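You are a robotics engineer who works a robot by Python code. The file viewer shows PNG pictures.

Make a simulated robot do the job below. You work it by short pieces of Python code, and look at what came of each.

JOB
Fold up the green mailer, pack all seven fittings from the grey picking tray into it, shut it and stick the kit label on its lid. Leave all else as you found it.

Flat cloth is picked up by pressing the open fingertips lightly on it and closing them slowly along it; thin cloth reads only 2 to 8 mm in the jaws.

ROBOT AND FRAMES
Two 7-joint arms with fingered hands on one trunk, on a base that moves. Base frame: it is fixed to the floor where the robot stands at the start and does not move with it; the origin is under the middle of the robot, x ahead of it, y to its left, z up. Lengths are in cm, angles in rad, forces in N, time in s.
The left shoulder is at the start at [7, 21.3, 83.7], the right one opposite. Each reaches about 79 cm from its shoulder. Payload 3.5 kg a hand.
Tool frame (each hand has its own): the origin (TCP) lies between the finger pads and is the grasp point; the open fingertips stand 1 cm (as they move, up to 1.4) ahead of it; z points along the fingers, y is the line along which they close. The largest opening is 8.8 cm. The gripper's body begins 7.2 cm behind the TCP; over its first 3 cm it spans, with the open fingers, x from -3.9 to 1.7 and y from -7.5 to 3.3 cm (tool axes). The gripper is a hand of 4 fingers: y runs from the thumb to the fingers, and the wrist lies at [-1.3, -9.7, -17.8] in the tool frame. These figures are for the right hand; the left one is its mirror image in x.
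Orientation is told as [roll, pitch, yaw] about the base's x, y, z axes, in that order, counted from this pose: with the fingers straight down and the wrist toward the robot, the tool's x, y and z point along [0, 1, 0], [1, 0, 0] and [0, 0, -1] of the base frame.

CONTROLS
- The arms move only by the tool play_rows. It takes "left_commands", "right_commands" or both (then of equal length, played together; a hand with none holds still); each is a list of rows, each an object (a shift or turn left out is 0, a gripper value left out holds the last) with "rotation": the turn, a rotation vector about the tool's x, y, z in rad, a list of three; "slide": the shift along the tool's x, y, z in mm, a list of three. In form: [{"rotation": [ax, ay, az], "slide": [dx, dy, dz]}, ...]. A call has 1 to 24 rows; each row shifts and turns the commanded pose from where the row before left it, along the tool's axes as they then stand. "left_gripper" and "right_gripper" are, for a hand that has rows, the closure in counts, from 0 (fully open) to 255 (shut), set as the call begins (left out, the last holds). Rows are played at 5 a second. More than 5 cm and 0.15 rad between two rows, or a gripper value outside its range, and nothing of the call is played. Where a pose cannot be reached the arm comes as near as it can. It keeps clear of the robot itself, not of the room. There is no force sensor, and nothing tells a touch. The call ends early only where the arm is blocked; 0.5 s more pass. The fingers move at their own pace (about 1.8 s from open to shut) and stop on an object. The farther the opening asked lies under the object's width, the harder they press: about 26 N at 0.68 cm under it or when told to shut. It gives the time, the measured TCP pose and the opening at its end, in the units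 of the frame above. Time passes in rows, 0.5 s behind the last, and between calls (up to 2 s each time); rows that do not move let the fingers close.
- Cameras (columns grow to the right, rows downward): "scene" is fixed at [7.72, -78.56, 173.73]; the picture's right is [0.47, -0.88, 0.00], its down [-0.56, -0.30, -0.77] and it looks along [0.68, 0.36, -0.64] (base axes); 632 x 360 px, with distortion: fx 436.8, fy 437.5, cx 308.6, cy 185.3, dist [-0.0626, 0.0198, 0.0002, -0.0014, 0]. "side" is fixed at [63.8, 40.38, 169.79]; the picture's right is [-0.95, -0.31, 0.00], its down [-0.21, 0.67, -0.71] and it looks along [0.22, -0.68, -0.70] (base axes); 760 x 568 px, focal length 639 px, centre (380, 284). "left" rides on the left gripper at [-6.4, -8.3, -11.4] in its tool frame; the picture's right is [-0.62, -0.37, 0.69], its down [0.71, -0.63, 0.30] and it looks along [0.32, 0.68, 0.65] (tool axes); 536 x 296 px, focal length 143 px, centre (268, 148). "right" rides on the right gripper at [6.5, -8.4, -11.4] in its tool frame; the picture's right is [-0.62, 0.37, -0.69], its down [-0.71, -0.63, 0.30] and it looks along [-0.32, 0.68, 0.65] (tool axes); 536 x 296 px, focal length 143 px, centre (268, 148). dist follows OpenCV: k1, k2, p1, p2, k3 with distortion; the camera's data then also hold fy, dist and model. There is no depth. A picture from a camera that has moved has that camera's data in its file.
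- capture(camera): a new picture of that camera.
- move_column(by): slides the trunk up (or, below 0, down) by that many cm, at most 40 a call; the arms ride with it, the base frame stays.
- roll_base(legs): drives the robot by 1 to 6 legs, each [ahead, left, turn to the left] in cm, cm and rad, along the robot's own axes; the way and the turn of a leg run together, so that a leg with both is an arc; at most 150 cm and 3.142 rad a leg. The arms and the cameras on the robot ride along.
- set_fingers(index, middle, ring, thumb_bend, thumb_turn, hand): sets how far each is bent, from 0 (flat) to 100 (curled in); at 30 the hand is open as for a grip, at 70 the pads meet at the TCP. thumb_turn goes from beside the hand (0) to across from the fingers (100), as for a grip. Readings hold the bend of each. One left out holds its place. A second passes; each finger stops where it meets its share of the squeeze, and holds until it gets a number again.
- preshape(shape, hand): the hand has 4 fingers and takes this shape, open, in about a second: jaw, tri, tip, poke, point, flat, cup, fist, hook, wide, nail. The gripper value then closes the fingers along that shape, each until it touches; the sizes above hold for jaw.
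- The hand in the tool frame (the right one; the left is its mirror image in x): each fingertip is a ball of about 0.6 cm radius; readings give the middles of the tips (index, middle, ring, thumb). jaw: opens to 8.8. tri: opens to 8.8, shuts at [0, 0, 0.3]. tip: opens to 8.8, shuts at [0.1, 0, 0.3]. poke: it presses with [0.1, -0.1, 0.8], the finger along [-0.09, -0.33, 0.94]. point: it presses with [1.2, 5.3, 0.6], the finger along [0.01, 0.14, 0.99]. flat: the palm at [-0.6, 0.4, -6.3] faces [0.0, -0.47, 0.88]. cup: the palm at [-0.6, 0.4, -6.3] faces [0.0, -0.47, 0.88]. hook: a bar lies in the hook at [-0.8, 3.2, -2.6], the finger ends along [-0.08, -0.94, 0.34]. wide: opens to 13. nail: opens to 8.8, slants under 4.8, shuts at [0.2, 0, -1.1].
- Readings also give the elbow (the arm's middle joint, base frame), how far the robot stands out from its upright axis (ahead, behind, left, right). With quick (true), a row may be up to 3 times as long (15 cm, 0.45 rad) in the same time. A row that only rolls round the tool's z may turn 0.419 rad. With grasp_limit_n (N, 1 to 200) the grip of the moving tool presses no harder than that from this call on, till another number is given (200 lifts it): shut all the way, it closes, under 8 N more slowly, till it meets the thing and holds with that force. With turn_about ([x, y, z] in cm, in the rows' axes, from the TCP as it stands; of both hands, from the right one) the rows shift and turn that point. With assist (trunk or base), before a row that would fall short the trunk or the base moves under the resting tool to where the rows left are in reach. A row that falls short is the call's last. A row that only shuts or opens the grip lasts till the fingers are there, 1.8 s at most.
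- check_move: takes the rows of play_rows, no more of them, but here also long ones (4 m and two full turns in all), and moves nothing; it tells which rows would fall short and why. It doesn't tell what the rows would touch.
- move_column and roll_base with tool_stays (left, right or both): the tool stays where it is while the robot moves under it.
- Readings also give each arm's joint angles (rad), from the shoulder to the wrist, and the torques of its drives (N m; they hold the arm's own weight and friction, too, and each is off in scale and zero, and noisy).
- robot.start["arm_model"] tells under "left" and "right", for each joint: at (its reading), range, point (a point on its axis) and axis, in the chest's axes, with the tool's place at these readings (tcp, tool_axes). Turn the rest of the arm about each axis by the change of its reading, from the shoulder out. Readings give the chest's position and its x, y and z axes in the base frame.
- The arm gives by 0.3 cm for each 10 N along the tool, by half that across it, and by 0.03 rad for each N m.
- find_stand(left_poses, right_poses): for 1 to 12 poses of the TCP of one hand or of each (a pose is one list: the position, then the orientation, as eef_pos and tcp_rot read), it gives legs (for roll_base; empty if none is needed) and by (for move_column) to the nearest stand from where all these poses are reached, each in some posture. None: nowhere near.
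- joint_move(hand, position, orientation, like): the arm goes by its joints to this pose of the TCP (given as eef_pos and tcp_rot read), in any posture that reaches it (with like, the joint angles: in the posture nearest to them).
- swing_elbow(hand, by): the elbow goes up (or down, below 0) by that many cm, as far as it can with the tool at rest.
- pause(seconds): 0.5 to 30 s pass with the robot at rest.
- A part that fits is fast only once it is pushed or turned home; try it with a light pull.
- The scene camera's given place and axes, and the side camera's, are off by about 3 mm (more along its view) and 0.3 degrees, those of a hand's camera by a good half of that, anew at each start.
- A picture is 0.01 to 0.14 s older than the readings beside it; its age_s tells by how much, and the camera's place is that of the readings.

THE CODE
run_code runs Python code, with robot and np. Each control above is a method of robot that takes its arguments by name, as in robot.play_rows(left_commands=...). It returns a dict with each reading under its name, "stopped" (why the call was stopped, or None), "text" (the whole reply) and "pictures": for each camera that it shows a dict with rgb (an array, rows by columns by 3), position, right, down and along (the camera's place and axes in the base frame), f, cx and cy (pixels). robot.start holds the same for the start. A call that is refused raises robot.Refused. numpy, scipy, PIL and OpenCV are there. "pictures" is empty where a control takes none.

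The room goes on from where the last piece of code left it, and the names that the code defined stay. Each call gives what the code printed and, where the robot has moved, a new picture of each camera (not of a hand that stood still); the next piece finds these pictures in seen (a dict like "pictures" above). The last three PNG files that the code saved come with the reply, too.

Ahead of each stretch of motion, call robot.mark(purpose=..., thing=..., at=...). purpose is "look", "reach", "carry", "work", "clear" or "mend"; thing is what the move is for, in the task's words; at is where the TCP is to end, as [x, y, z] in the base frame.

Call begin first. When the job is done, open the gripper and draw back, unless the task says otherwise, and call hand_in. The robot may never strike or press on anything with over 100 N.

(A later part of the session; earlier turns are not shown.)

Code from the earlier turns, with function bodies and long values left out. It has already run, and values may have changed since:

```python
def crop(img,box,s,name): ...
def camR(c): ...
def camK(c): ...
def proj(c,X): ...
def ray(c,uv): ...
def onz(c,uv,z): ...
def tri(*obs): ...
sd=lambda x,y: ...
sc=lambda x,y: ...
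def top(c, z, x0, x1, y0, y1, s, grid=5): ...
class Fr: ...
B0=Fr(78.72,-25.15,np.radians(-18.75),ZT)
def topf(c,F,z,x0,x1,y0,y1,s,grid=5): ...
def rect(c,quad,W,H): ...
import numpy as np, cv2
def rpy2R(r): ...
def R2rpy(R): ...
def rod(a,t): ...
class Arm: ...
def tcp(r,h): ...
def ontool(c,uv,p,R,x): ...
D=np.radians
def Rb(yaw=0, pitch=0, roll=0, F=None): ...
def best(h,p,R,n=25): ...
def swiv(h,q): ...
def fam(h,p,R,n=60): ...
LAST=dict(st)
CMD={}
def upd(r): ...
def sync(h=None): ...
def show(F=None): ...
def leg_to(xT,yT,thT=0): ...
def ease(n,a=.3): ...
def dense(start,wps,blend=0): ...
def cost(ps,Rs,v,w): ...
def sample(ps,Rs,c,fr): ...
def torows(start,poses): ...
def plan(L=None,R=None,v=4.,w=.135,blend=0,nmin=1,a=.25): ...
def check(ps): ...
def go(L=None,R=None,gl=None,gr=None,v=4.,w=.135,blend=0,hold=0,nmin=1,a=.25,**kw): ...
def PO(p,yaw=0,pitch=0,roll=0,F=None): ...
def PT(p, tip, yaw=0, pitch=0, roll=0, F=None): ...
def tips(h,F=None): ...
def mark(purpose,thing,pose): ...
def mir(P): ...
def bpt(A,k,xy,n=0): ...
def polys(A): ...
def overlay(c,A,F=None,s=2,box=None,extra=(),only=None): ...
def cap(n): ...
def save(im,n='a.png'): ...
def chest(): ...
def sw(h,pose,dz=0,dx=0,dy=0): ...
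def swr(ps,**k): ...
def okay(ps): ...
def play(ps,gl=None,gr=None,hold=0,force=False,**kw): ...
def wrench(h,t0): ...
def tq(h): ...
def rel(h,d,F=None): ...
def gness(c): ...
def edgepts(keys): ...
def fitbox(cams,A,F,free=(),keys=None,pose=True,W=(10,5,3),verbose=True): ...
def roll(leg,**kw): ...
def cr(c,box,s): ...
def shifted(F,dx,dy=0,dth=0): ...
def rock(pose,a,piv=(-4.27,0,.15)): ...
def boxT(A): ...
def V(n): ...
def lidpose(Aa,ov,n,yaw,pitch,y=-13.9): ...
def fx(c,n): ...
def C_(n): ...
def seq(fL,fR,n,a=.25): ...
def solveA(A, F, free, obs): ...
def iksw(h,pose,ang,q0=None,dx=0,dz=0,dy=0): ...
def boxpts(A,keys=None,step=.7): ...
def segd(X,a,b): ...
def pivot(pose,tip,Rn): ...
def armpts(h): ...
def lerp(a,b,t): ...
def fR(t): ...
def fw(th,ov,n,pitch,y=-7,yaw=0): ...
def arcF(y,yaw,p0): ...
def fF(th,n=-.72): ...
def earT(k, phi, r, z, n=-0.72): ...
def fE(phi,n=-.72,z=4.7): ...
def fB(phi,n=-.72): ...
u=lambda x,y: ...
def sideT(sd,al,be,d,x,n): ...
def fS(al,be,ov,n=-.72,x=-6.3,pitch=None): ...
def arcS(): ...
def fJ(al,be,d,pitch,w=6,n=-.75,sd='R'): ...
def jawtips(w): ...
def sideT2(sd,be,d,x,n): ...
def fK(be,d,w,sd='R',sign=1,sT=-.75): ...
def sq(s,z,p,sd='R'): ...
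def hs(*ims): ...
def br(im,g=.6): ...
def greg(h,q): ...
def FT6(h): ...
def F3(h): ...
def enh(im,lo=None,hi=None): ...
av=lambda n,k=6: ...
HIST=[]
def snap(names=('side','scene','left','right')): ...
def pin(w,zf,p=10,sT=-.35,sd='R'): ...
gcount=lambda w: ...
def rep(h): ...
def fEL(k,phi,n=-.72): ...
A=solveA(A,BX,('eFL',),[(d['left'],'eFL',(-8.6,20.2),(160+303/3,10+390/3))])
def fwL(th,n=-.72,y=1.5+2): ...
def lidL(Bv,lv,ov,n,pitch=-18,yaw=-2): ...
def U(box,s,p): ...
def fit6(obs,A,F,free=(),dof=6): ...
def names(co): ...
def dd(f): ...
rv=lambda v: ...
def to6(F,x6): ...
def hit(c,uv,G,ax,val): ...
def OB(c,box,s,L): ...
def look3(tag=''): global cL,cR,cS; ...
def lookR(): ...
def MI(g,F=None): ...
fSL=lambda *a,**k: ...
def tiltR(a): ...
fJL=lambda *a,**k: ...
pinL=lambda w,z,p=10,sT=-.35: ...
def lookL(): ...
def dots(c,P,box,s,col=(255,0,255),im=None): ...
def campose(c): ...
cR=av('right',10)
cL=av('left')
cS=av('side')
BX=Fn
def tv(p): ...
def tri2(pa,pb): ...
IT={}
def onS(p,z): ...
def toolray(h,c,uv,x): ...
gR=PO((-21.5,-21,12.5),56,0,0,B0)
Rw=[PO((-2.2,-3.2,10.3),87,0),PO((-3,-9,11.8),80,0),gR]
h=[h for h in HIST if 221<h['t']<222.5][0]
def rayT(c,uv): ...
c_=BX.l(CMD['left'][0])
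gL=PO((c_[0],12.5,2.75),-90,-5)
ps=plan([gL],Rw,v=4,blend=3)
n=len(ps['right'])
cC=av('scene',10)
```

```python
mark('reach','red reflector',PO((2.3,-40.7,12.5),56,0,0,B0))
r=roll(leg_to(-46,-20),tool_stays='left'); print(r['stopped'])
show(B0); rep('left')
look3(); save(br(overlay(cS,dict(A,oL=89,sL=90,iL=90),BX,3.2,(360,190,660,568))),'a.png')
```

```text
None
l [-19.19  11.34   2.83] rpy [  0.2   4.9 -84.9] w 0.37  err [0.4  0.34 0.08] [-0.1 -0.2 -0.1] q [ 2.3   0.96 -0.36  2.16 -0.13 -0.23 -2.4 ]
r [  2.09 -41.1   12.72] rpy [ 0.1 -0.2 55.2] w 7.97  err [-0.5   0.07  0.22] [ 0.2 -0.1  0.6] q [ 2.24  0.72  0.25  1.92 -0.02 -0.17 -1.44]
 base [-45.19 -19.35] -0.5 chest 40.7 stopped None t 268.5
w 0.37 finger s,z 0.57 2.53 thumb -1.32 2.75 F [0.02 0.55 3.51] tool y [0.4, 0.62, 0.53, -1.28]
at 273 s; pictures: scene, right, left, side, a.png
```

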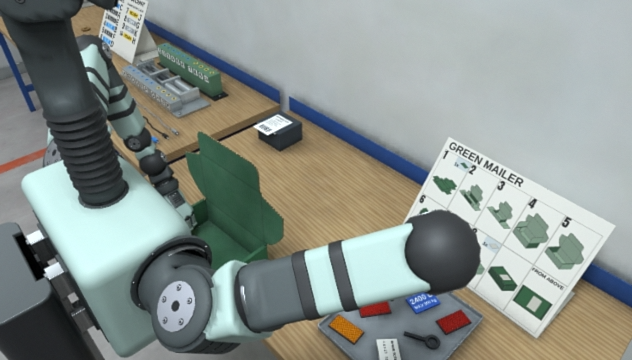

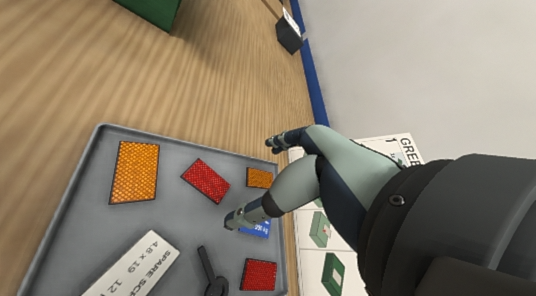

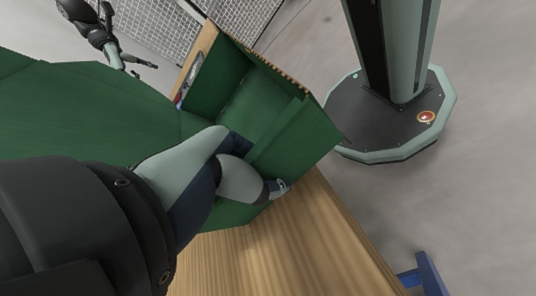

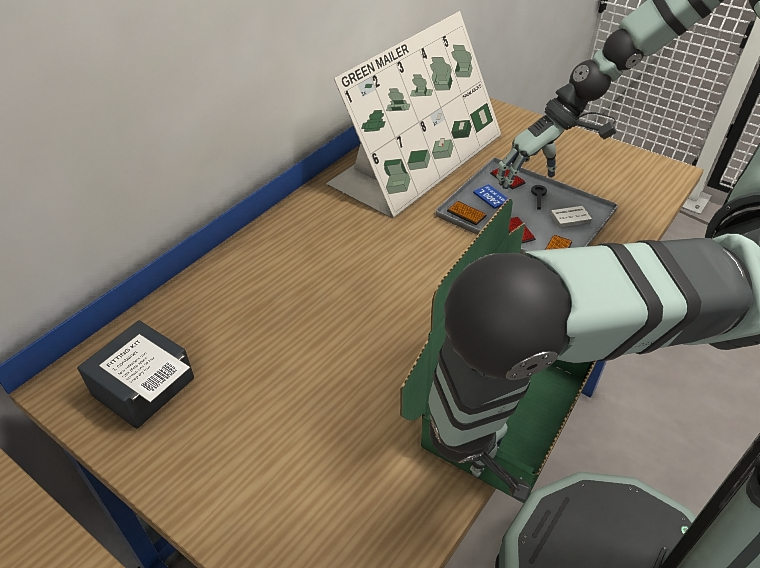

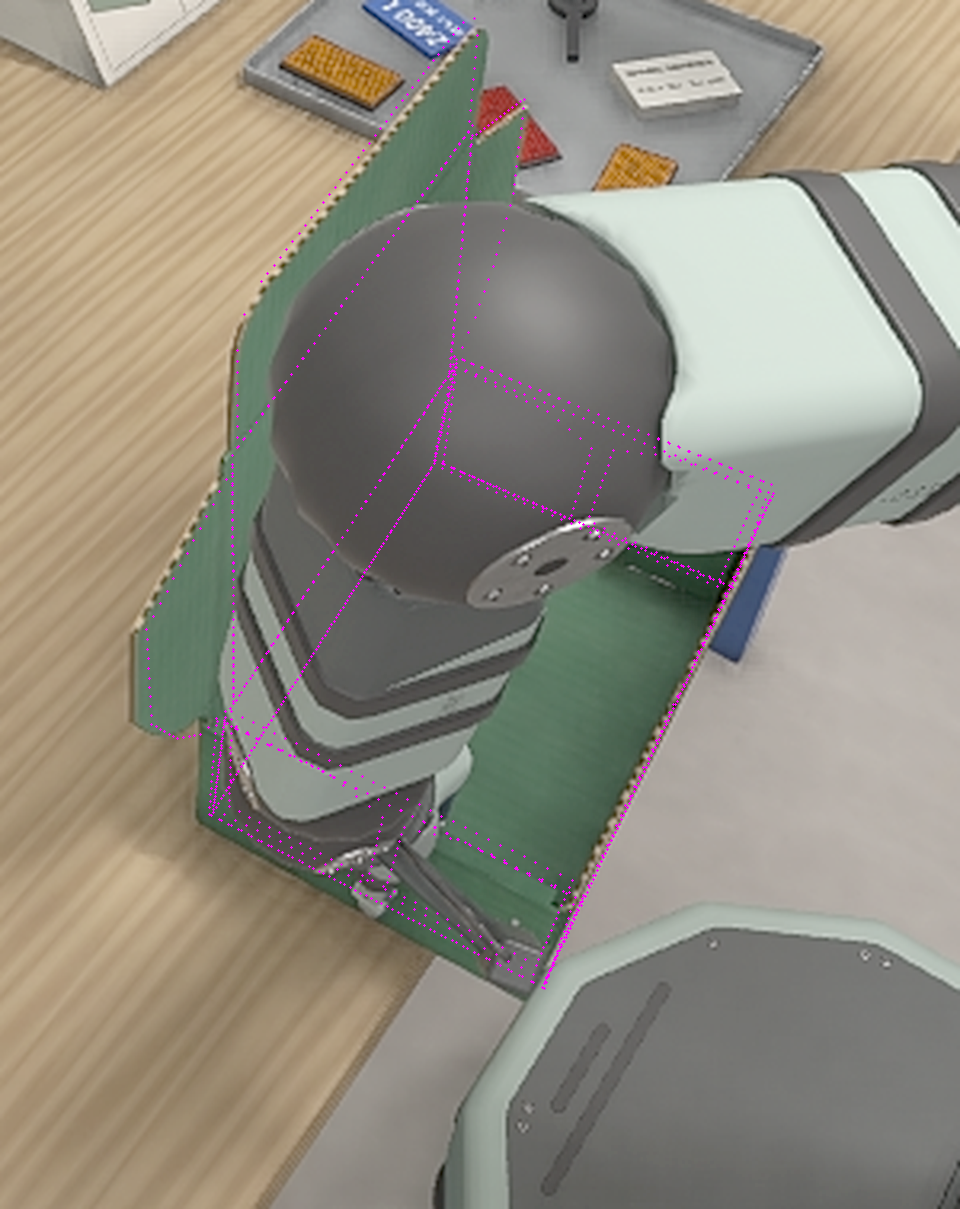

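```python
def corners(k):
    it=IT[k]; a=D(it['ang']); u_=np.array([np.cos(a),np.sin(a),0]); v_=np.array([-u_[1],u_[0],0])
    return np.array([it['c']+i*it['L']/2*u_+j*it['W']/2*v_ for i,j in((1,1),(1,-1),(-1,-1),(-1,1))])
def trayview(c,z=.93,s=28):
    im=br(topf(c,B0,z,-17,22,-67,-30,s)).copy()
    for k in IT:
        P=corners(k); o_=B0.l(np.array(c['position'],float)); P=o_+(P-o_)*((z-o_[2])/(P[:,2]-o_[2]))[:,None]
        cv2.polylines(im,[np.c_[(-30-P[:,1])*s,(22-P[:,0])*s].round().astype(np.int32)],True,(0,255,0),1)
    return im
IT['key']=dict(c=np.array([2.95,-51.9,.8]),ang=-64.4,L=6.25,W=.85)
cR=av('right',10); save(trayview(cR),'a.png'); save(br(cr(cR,(20,110,300,296),4.5)),'b.png')
```

```text
at 277 s; pictures: a.png, b.png
```

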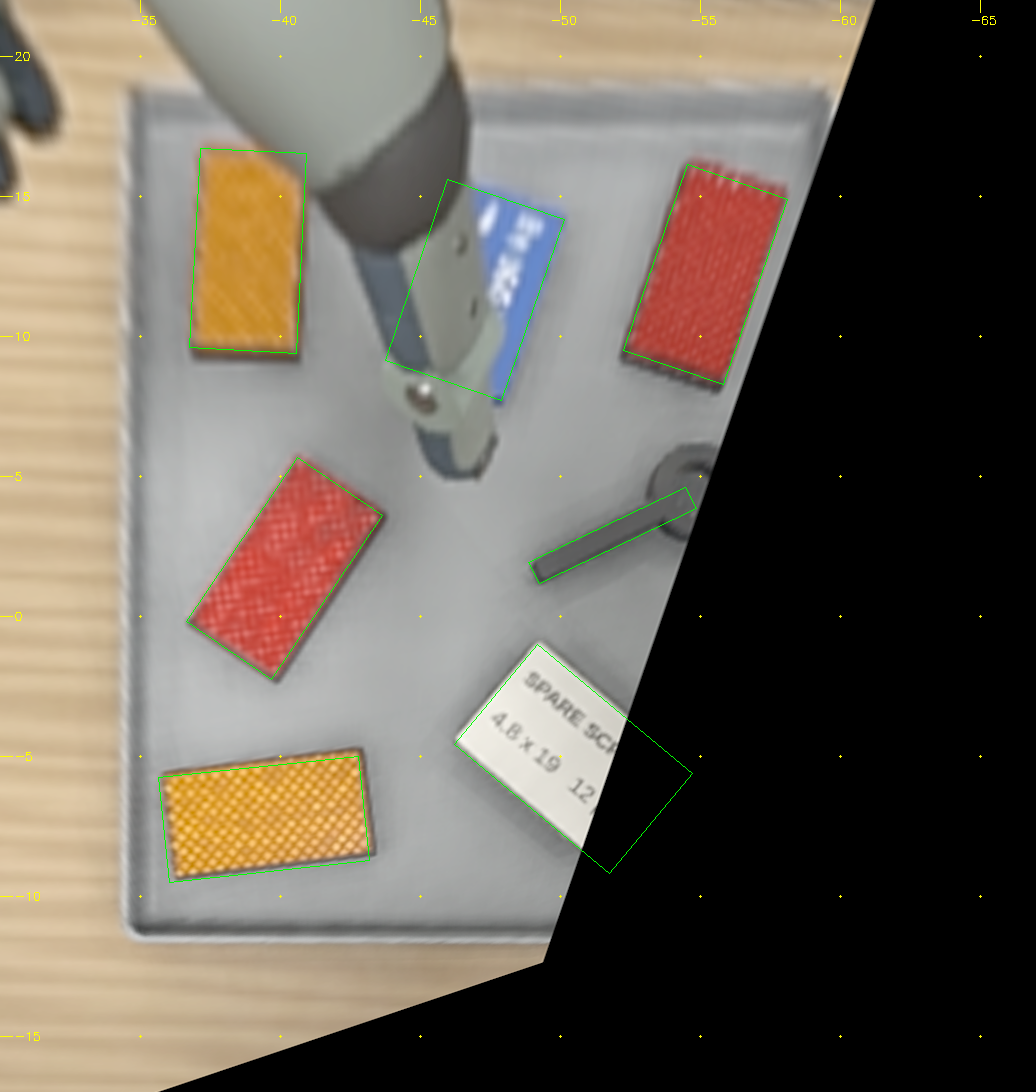

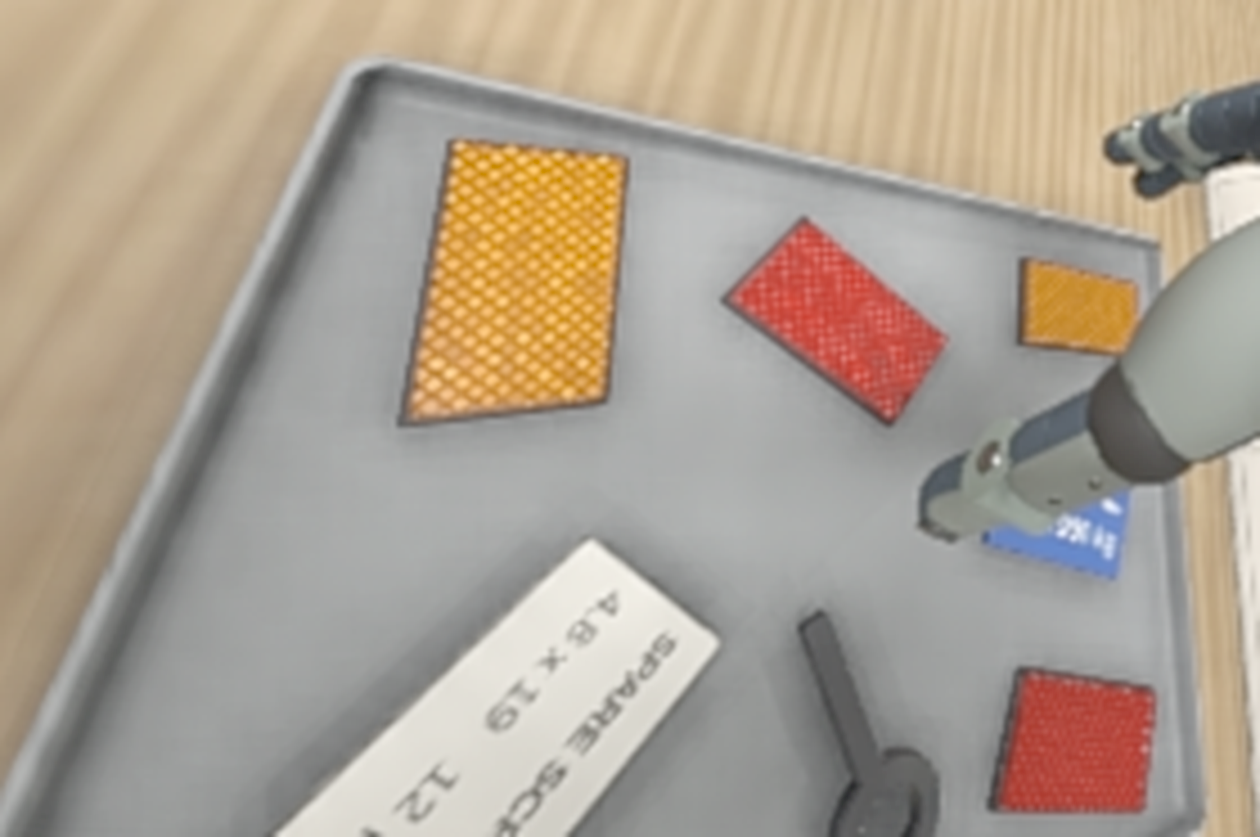

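```python
A.update(oL=89,sL=90,iL=90,oR=89,sR=90,iR=90,F=87,B=91,lid=-4)
obs=OB(cL,(0,0),1,[('base',(-8.3,12.85),(343,138)),('base',(8.3,12.85),(250,224)),('F',(-16.03,12.58),(310,92)),('F',(-16.03,-12.58),(208,18))])
obs+=OB(cS,(360,190),3.2,[('base',(8.3,12.85),(197,815)),('base',(-8.3,12.85),(533,1000)),('F',(-16.03,12.58),(565,912))])
A2,x6=fit6(obs,A,BX,(),dof=4); BX=shifted(BX,*x6[:3]); print(B0.l(BX.w([0,0,0])),np.degrees(BX.th-B0.th))
sync()
def FT(x,y,th): p=B0.w([x,y,0]); F=shifted(B0,x,y,th); return F
BN=FT(-4,-12,0)
gL=(BN.w(BX.l(CMD['left'][0])),BN.R@BX.R.T@CMD['left'][1])
YAW={'red near':55.9,'orange near':6.2,'packet':-39.9,'orange far':87.1,'blue':71,'red far':70.9,'key':25.6}
def gp(k,z,dy=0,dx=0,roll=0):
    a=D(YAW[k]); u_=np.array([np.cos(a),np.sin(a),0]); v_=np.array([-u_[1],u_[0],0]); c_=IT[k]['c']+dy*u_+dx*v_
    return PO((c_[0],c_[1],z),YAW[k],0,roll,B0)
g=gp('red near',1.2)
ps=plan([gL],[gp('red near',4),g],v=2.0,blend=1); print(len(ps['left']),okay(ps),swr(ps))
mark('carry','green mailer',gL)
r=play(ps,gr=113)
show(B0); print(tips('right',B0),F3('right'),LAST['right_fingertips'])
look3(); save(trayview(cR),'a.png'); save(br(overlay(cS,A,BN,3.2,(360,140,660,470))),'b.png')
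```

```text
dx,dy,dth,dz,ry,rx [ 0.04  0.77 -2.57  0.12] {}
res [ 2.9 -0.6 -3.7 -0.6 -0.1 -1.4 14.   6.2 -1.2 -0.2 -3.7  0.8 -1.2 -0.6]
[-17.62  -0.59   0.  ] 2.663640191242705
12 (True, 'every row is in reach') {'left': (np.float64(32.7), np.float64(39.6)), 'right': (np.float64(38.6), np.float64(42.6))}
l [-4.88 -0.1   2.9 ] rpy [  0.2   5.2 -87.6] w 0.25  err [ 0.14 -0.1   0.07] [ 0.3  0.  -0. ] q [ 1.96  0.6   0.24  1.87 -0.08 -0.27 -1.94]
r [  1.96 -40.17   1.5 ] rpy [ 0.1 -0.1 55.8] w 4.95  err [ 0.24 -0.03  0.3 ] [ 0.1 -0.  -0.1] q [ 1.84  0.64  0.3   1.73 -0.19 -0.05 -1.52]
 base [-45.2  -19.35] -0.5 chest 40.7 stopped None t 282.6
[[  3.09 -37.28   1.05]
 [  4.24 -38.12   1.21]
 [  3.3  -41.88   6.04]
 [  0.2  -42.76   1.13]] [-0.11  0.64  4.65] [[0.69, 3.03, 0.46], [-0.73, 2.98, 0.3], [-2.07, -0.65, -4.54], [0.0, -3.13, 0.36]]
at 283 s; pictures: scene, right, left, side, a.png, b.png
```

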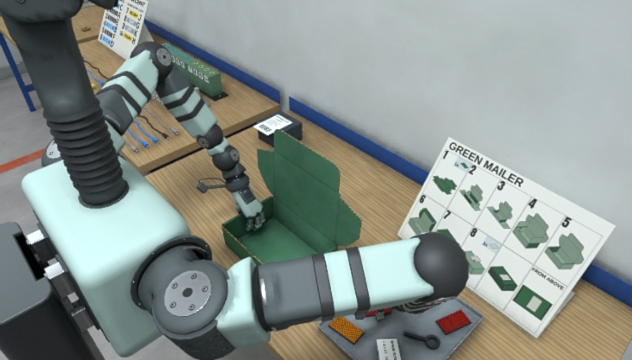

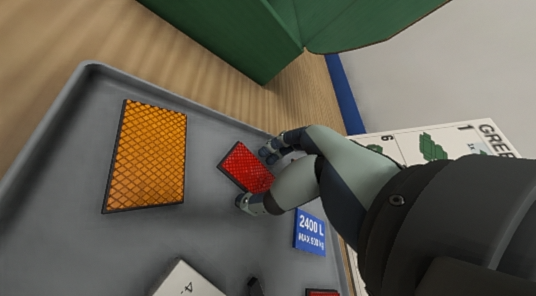

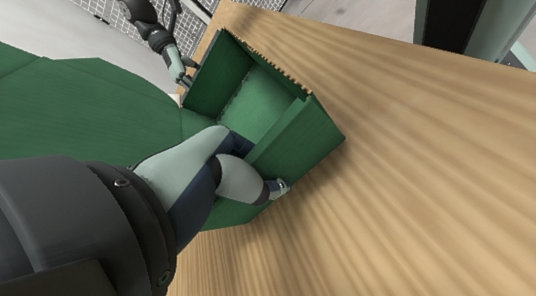

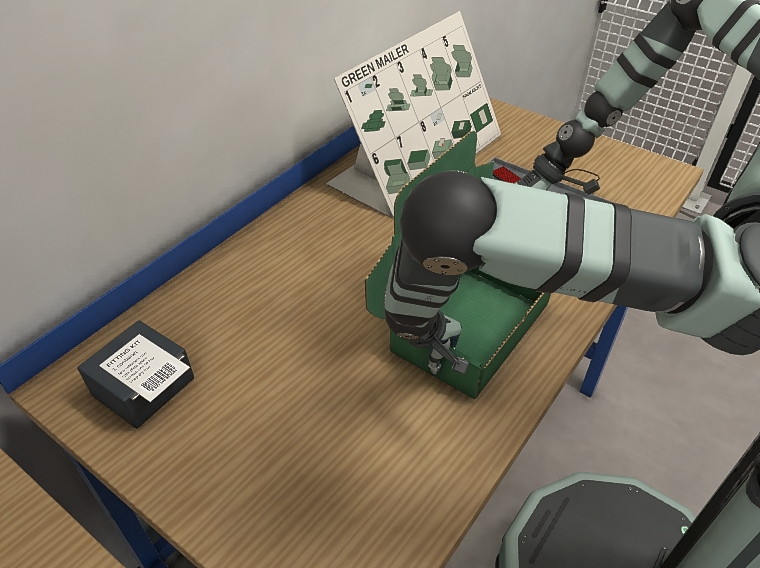

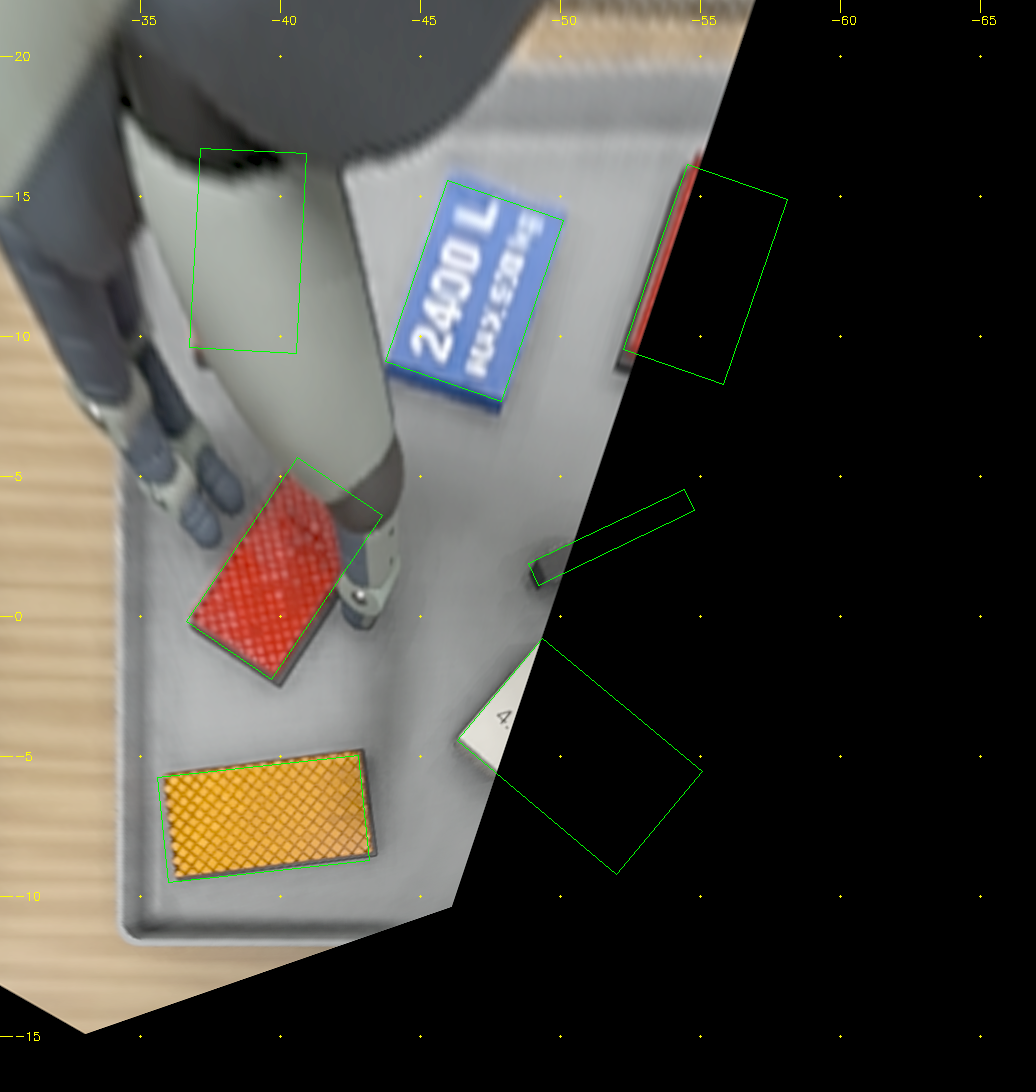

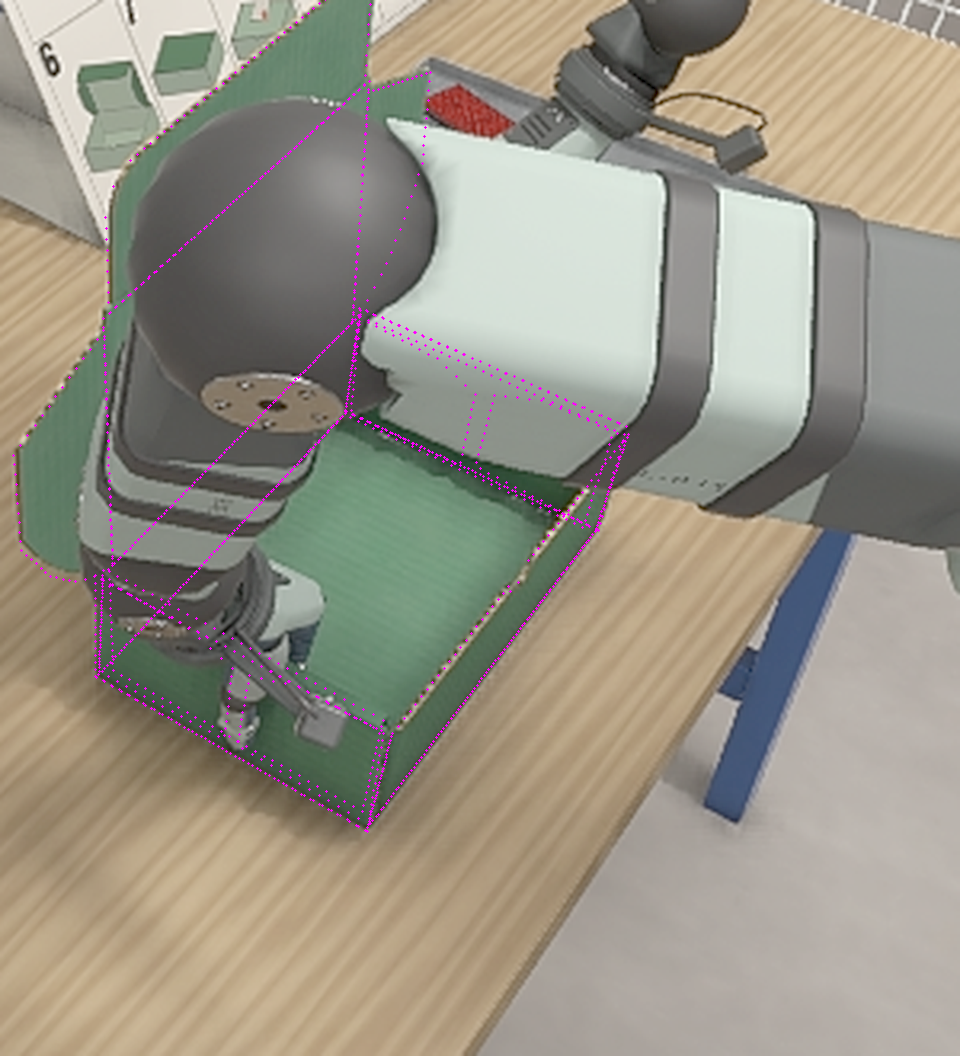

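```python
BX=BN
g=gp('red near',1.3)
mark('reach','red reflector',g)
ps={'left':[CMD['left']],'right':[g]}
r=play(ps,gl=gcount(4.5),gr=255,hold=2,grasp_limit_n=10)
print(LAST['clock'],LAST['right_grip_width'],LAST['right_fingertips'],F3('right'),LAST['left_grip_width'])
cR=av('right',4); save(br(cr(cR,(180,100,340,240),7)),'a.png')
```

```text
284.8 3.11 [[0.79, 1.92, 0.43], [-0.72, 1.85, 0.3], [-2.16, -0.55, -5.01], [-0.07, -2.64, 0.28]] [-0.55  1.1   5.28] 4.42
at 285 s; pictures: scene, right, left, side, a.png
```

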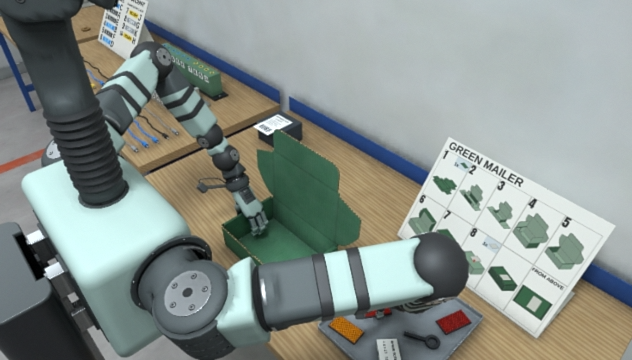

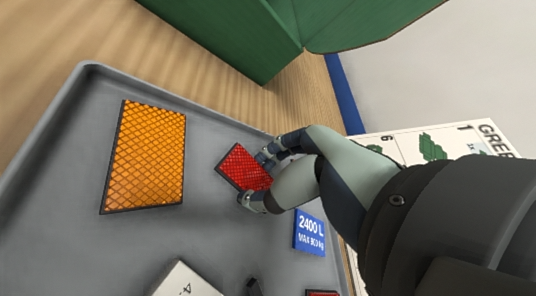

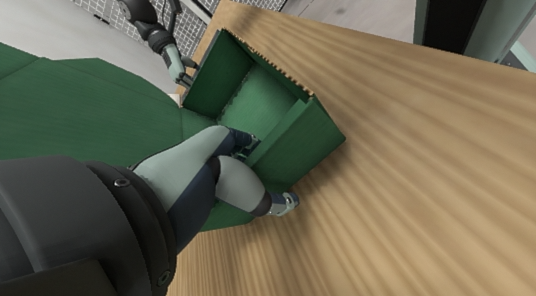

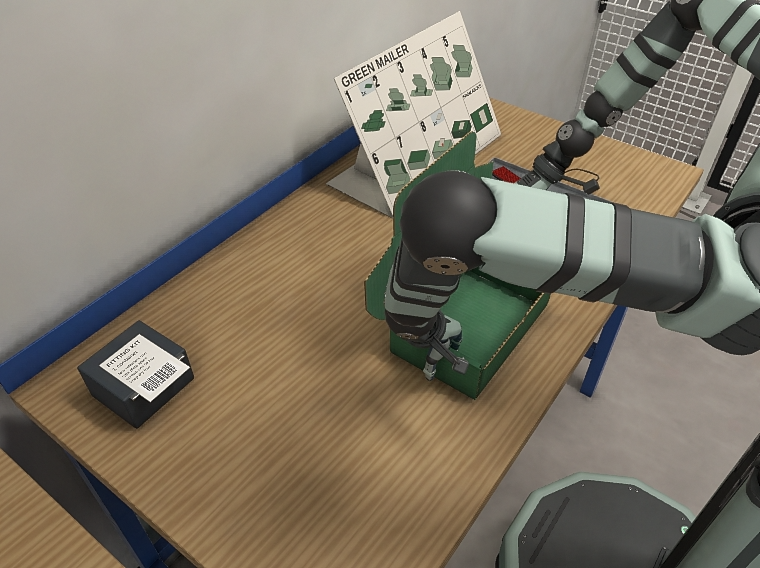

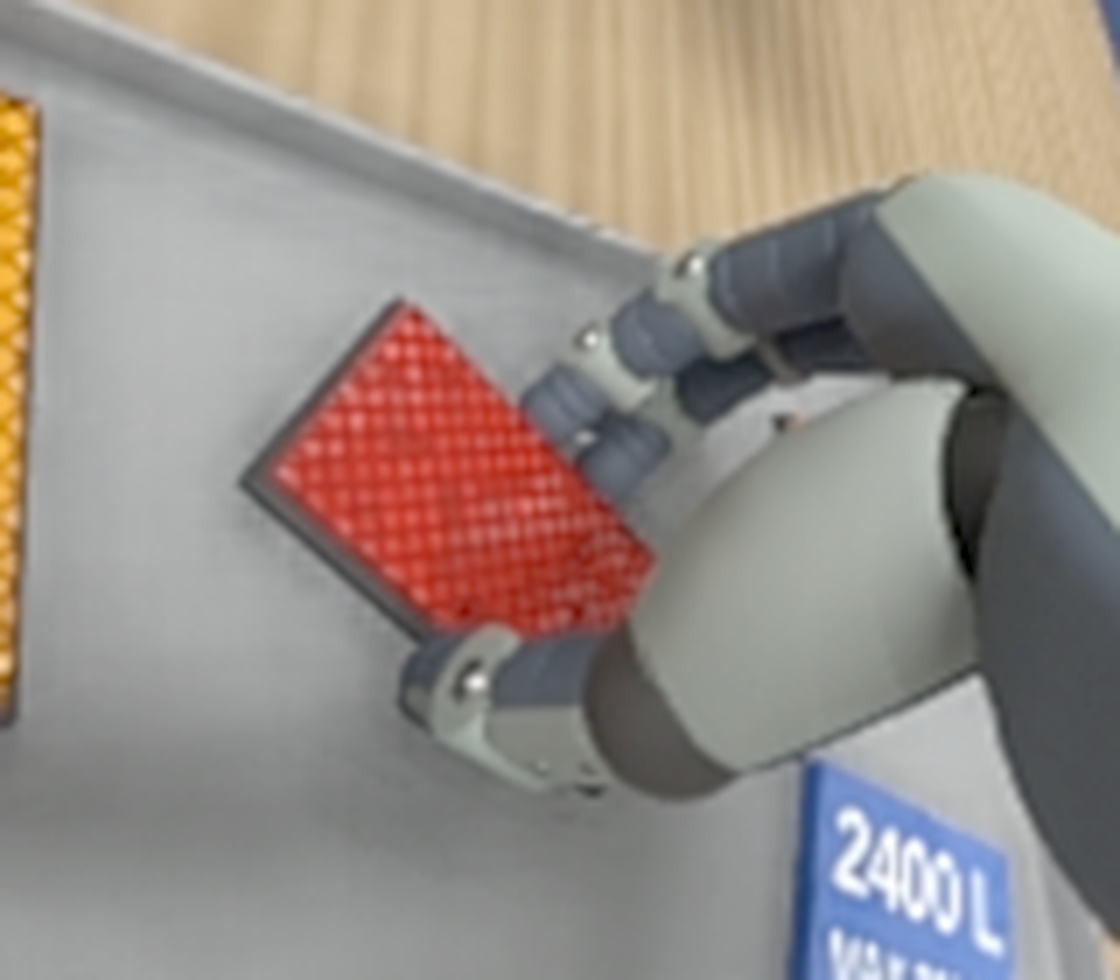

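```python
g=gp('red near',4.5)
mark('carry','red reflector',PO((.3,6.8,1.3),90,0))
ps=plan([rel('left',(0,.3,4.5))],[g],v=1.3,nmin=4)
r=play(ps)
print(LAST['clock'],LAST['right_grip_width'],LAST['right_fingertips'],F3('right'))
cR=av('right',4); save(br(cr(cR,(180,100,340,240),7)),'a.png')
```

```text
287.0 0.0 [[0.81, 0.38, 0.41], [-0.66, 0.31, 0.27], [-2.18, -0.65, -4.61], [0.04, -0.81, 0.2]] [ 0.31  0.81 -0.56]
at 287 s; pictures: scene, right, left, side, a.png
```

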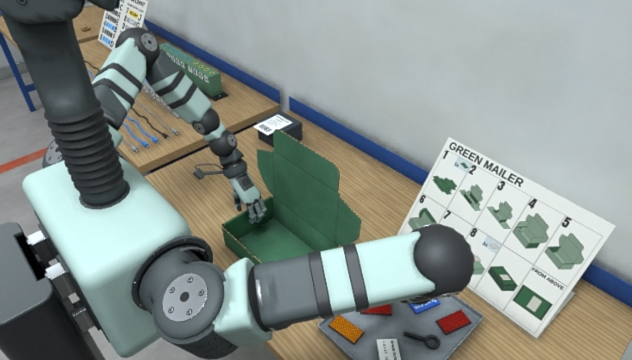

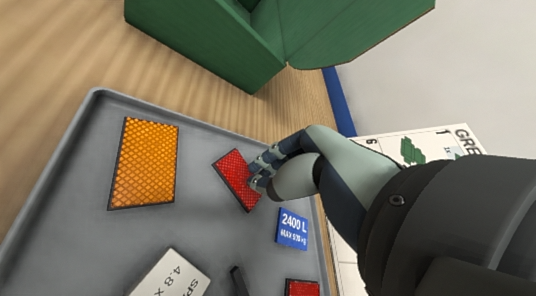

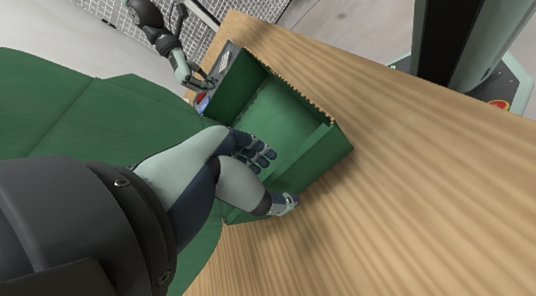

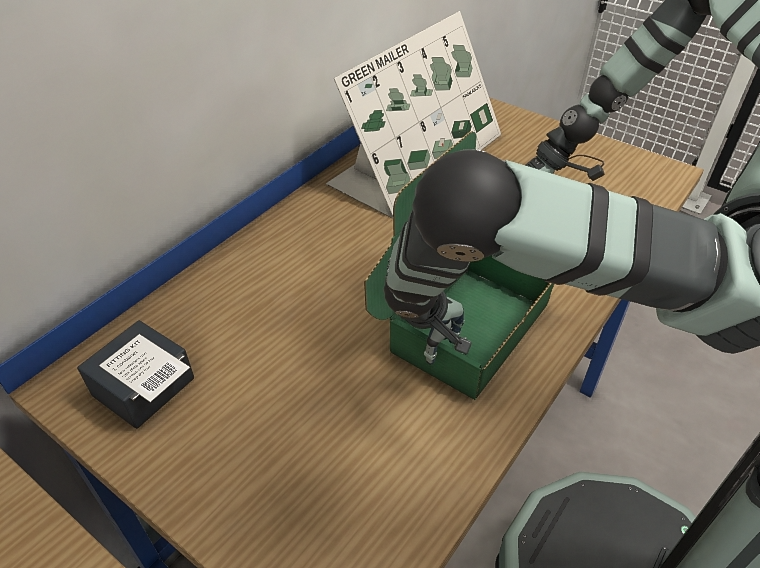

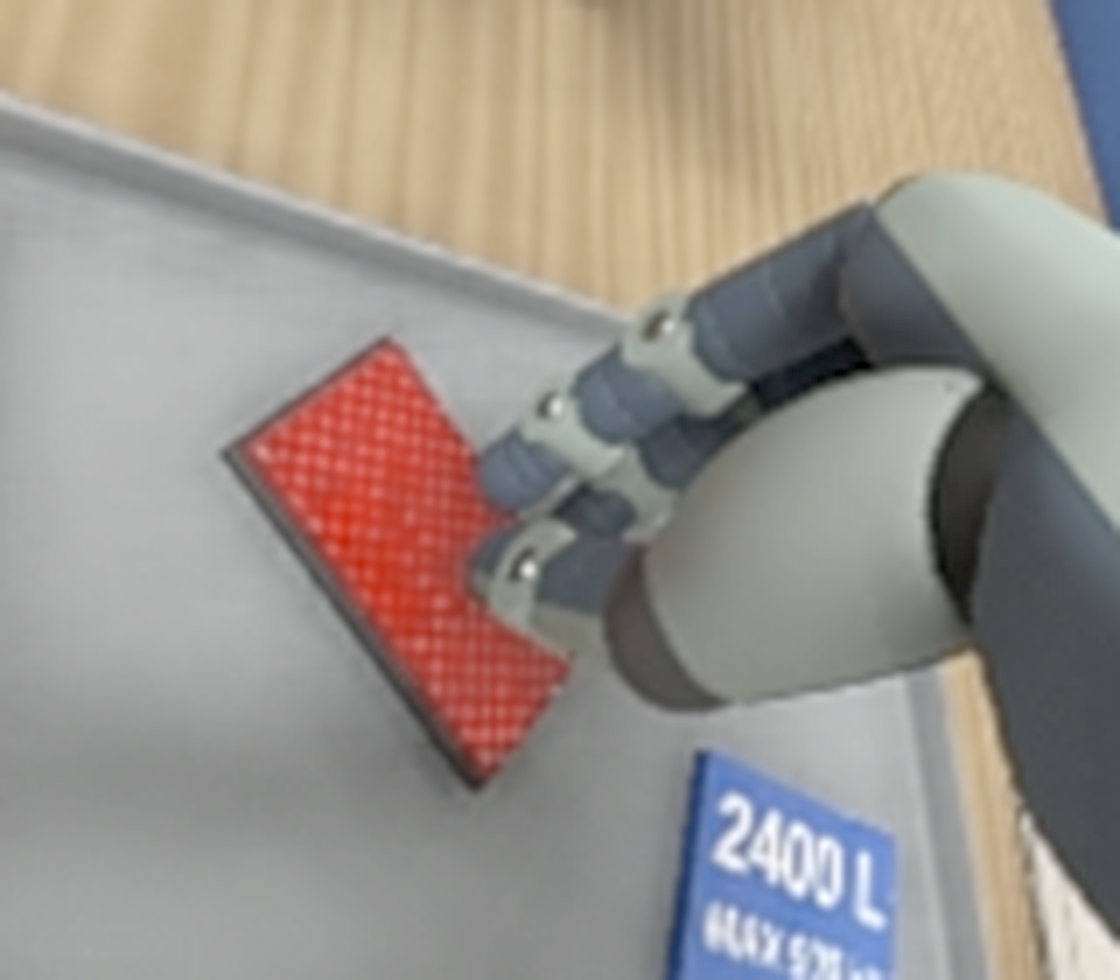

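```python
mark('mend','red reflector',gp('red near',0))
upd(robot.preshape(shape='nail',hand='right'))
print(LAST['right_fingertips'],LAST['right_grip_width'])
cR=av('right',8); save(trayview(cR),'a.png')
print('index DIP',toolray('left',av('left',1),U((200,110),9,(515,335)),-.7),'tip',toolray('left',av('left',1),U((200,110),9,(555,405)),-.1))
```

```text
[[0.19, 4.51, 0.29], [-0.82, -0.41, -3.8], [-2.18, -0.65, -4.61], [0.18, -4.59, 0.21]] 7.85
index DIP [-0.7   2.45 -2.56] tip [-0.1   2.29 -1.49]
at 288 s; pictures: scene, right, side, a.png
```

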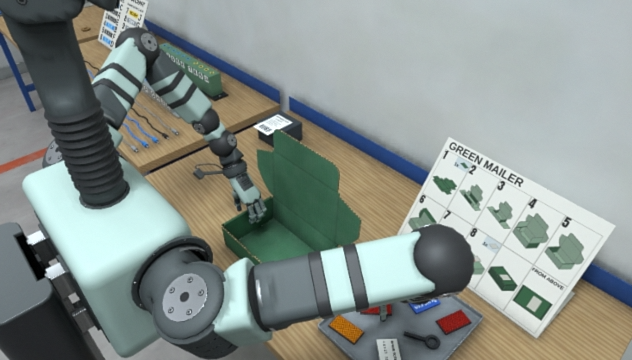

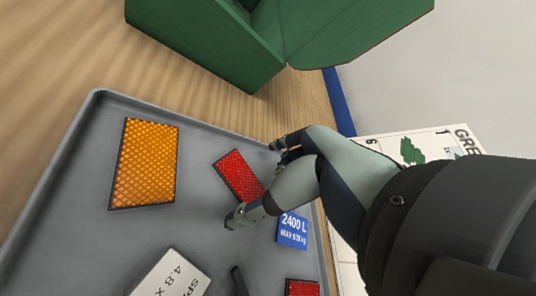

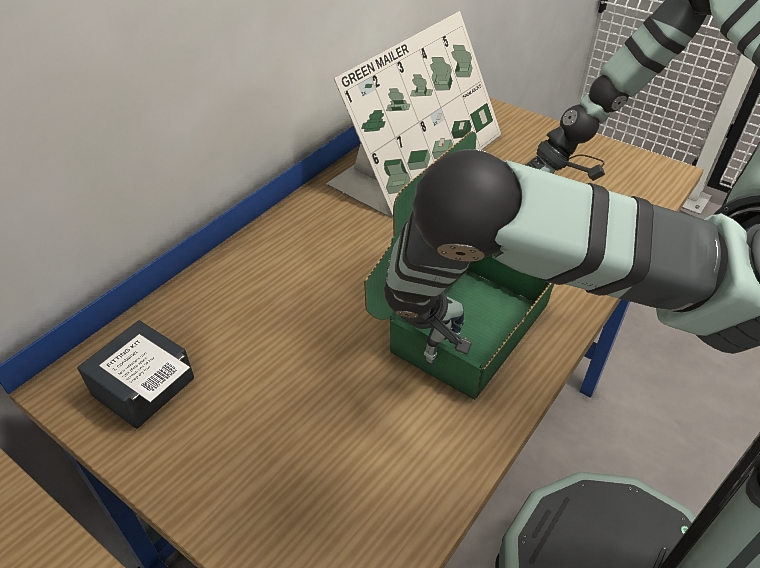

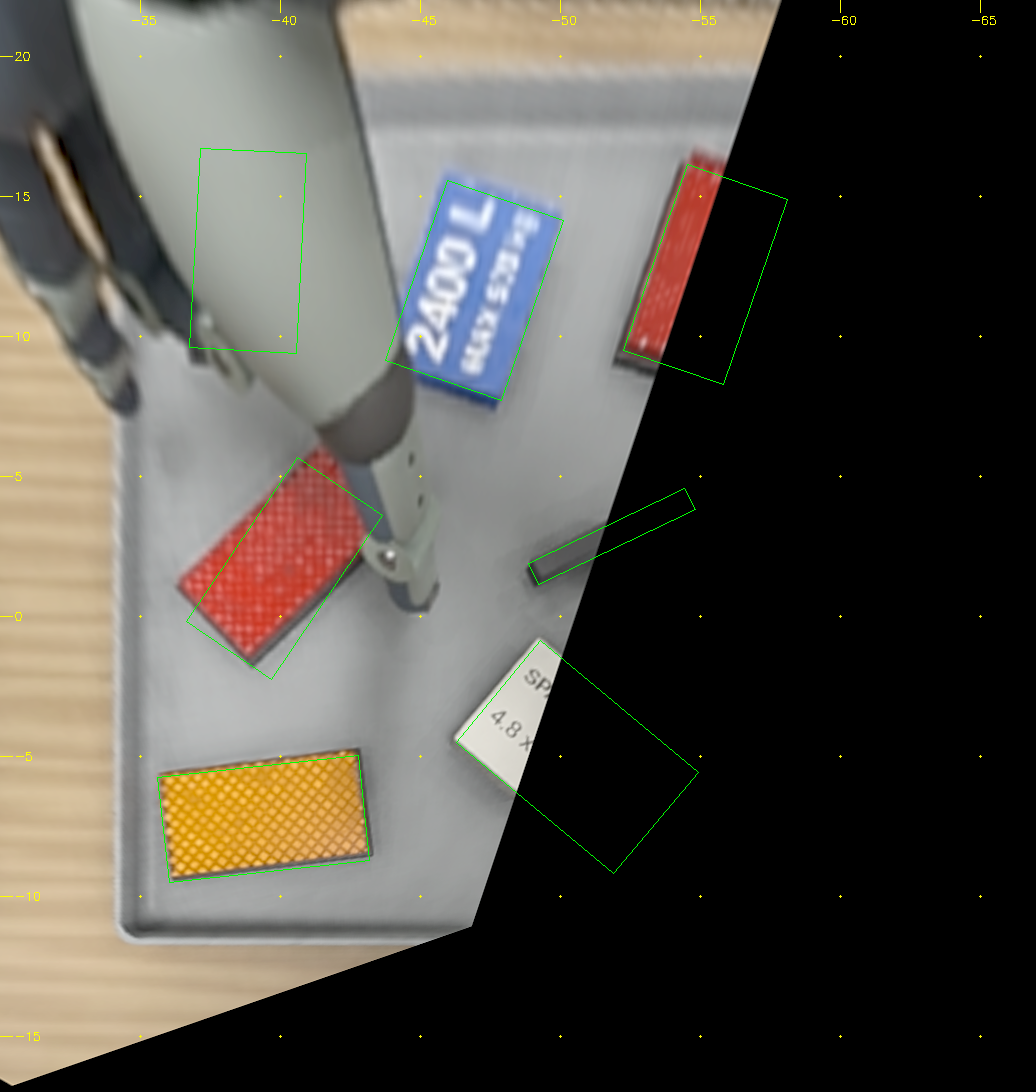

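```python
IT['red near'].update(c=np.array([2.25,-40.14,.93]),ang=-45.6); YAW['red near']=44.4
g=gp('red near',-.15)
mark('mend','red reflector',g)
ps=plan([PO((-1.5,14,11.5),-90,0),PO((-1,20,14),-90,0)],[gp('red near',2.2),g],v=1.6,blend=.8)
print(len(ps['left']))
r=play(ps,gr=118)
print(LAST['right_grip_width'],LAST['right_fingertips'],F3('right'),tips('right',B0),B0.l(tcp(LAST,'right')[0]))
cR=av('right',6); save(br(cr(cR,(180,100,340,240),7)),'a.png'); save(trayview(cR),'b.png')
```

```text
9
4.77 [[-0.04, 2.97, -1.12], [-0.7, -0.28, -3.89], [-2.18, -0.65, -4.61], [-0.06, -3.11, -1.05]] [0.44 0.75 2.48] [[  4.49 -38.1    1.17]
 [  2.64 -40.84   3.95]
 [  3.41 -42.16   4.67]
 [  0.17 -42.38   1.12]] [  2.34 -40.16   0.06]
at 290 s; pictures: scene, right, left, side, a.png, b.png
```

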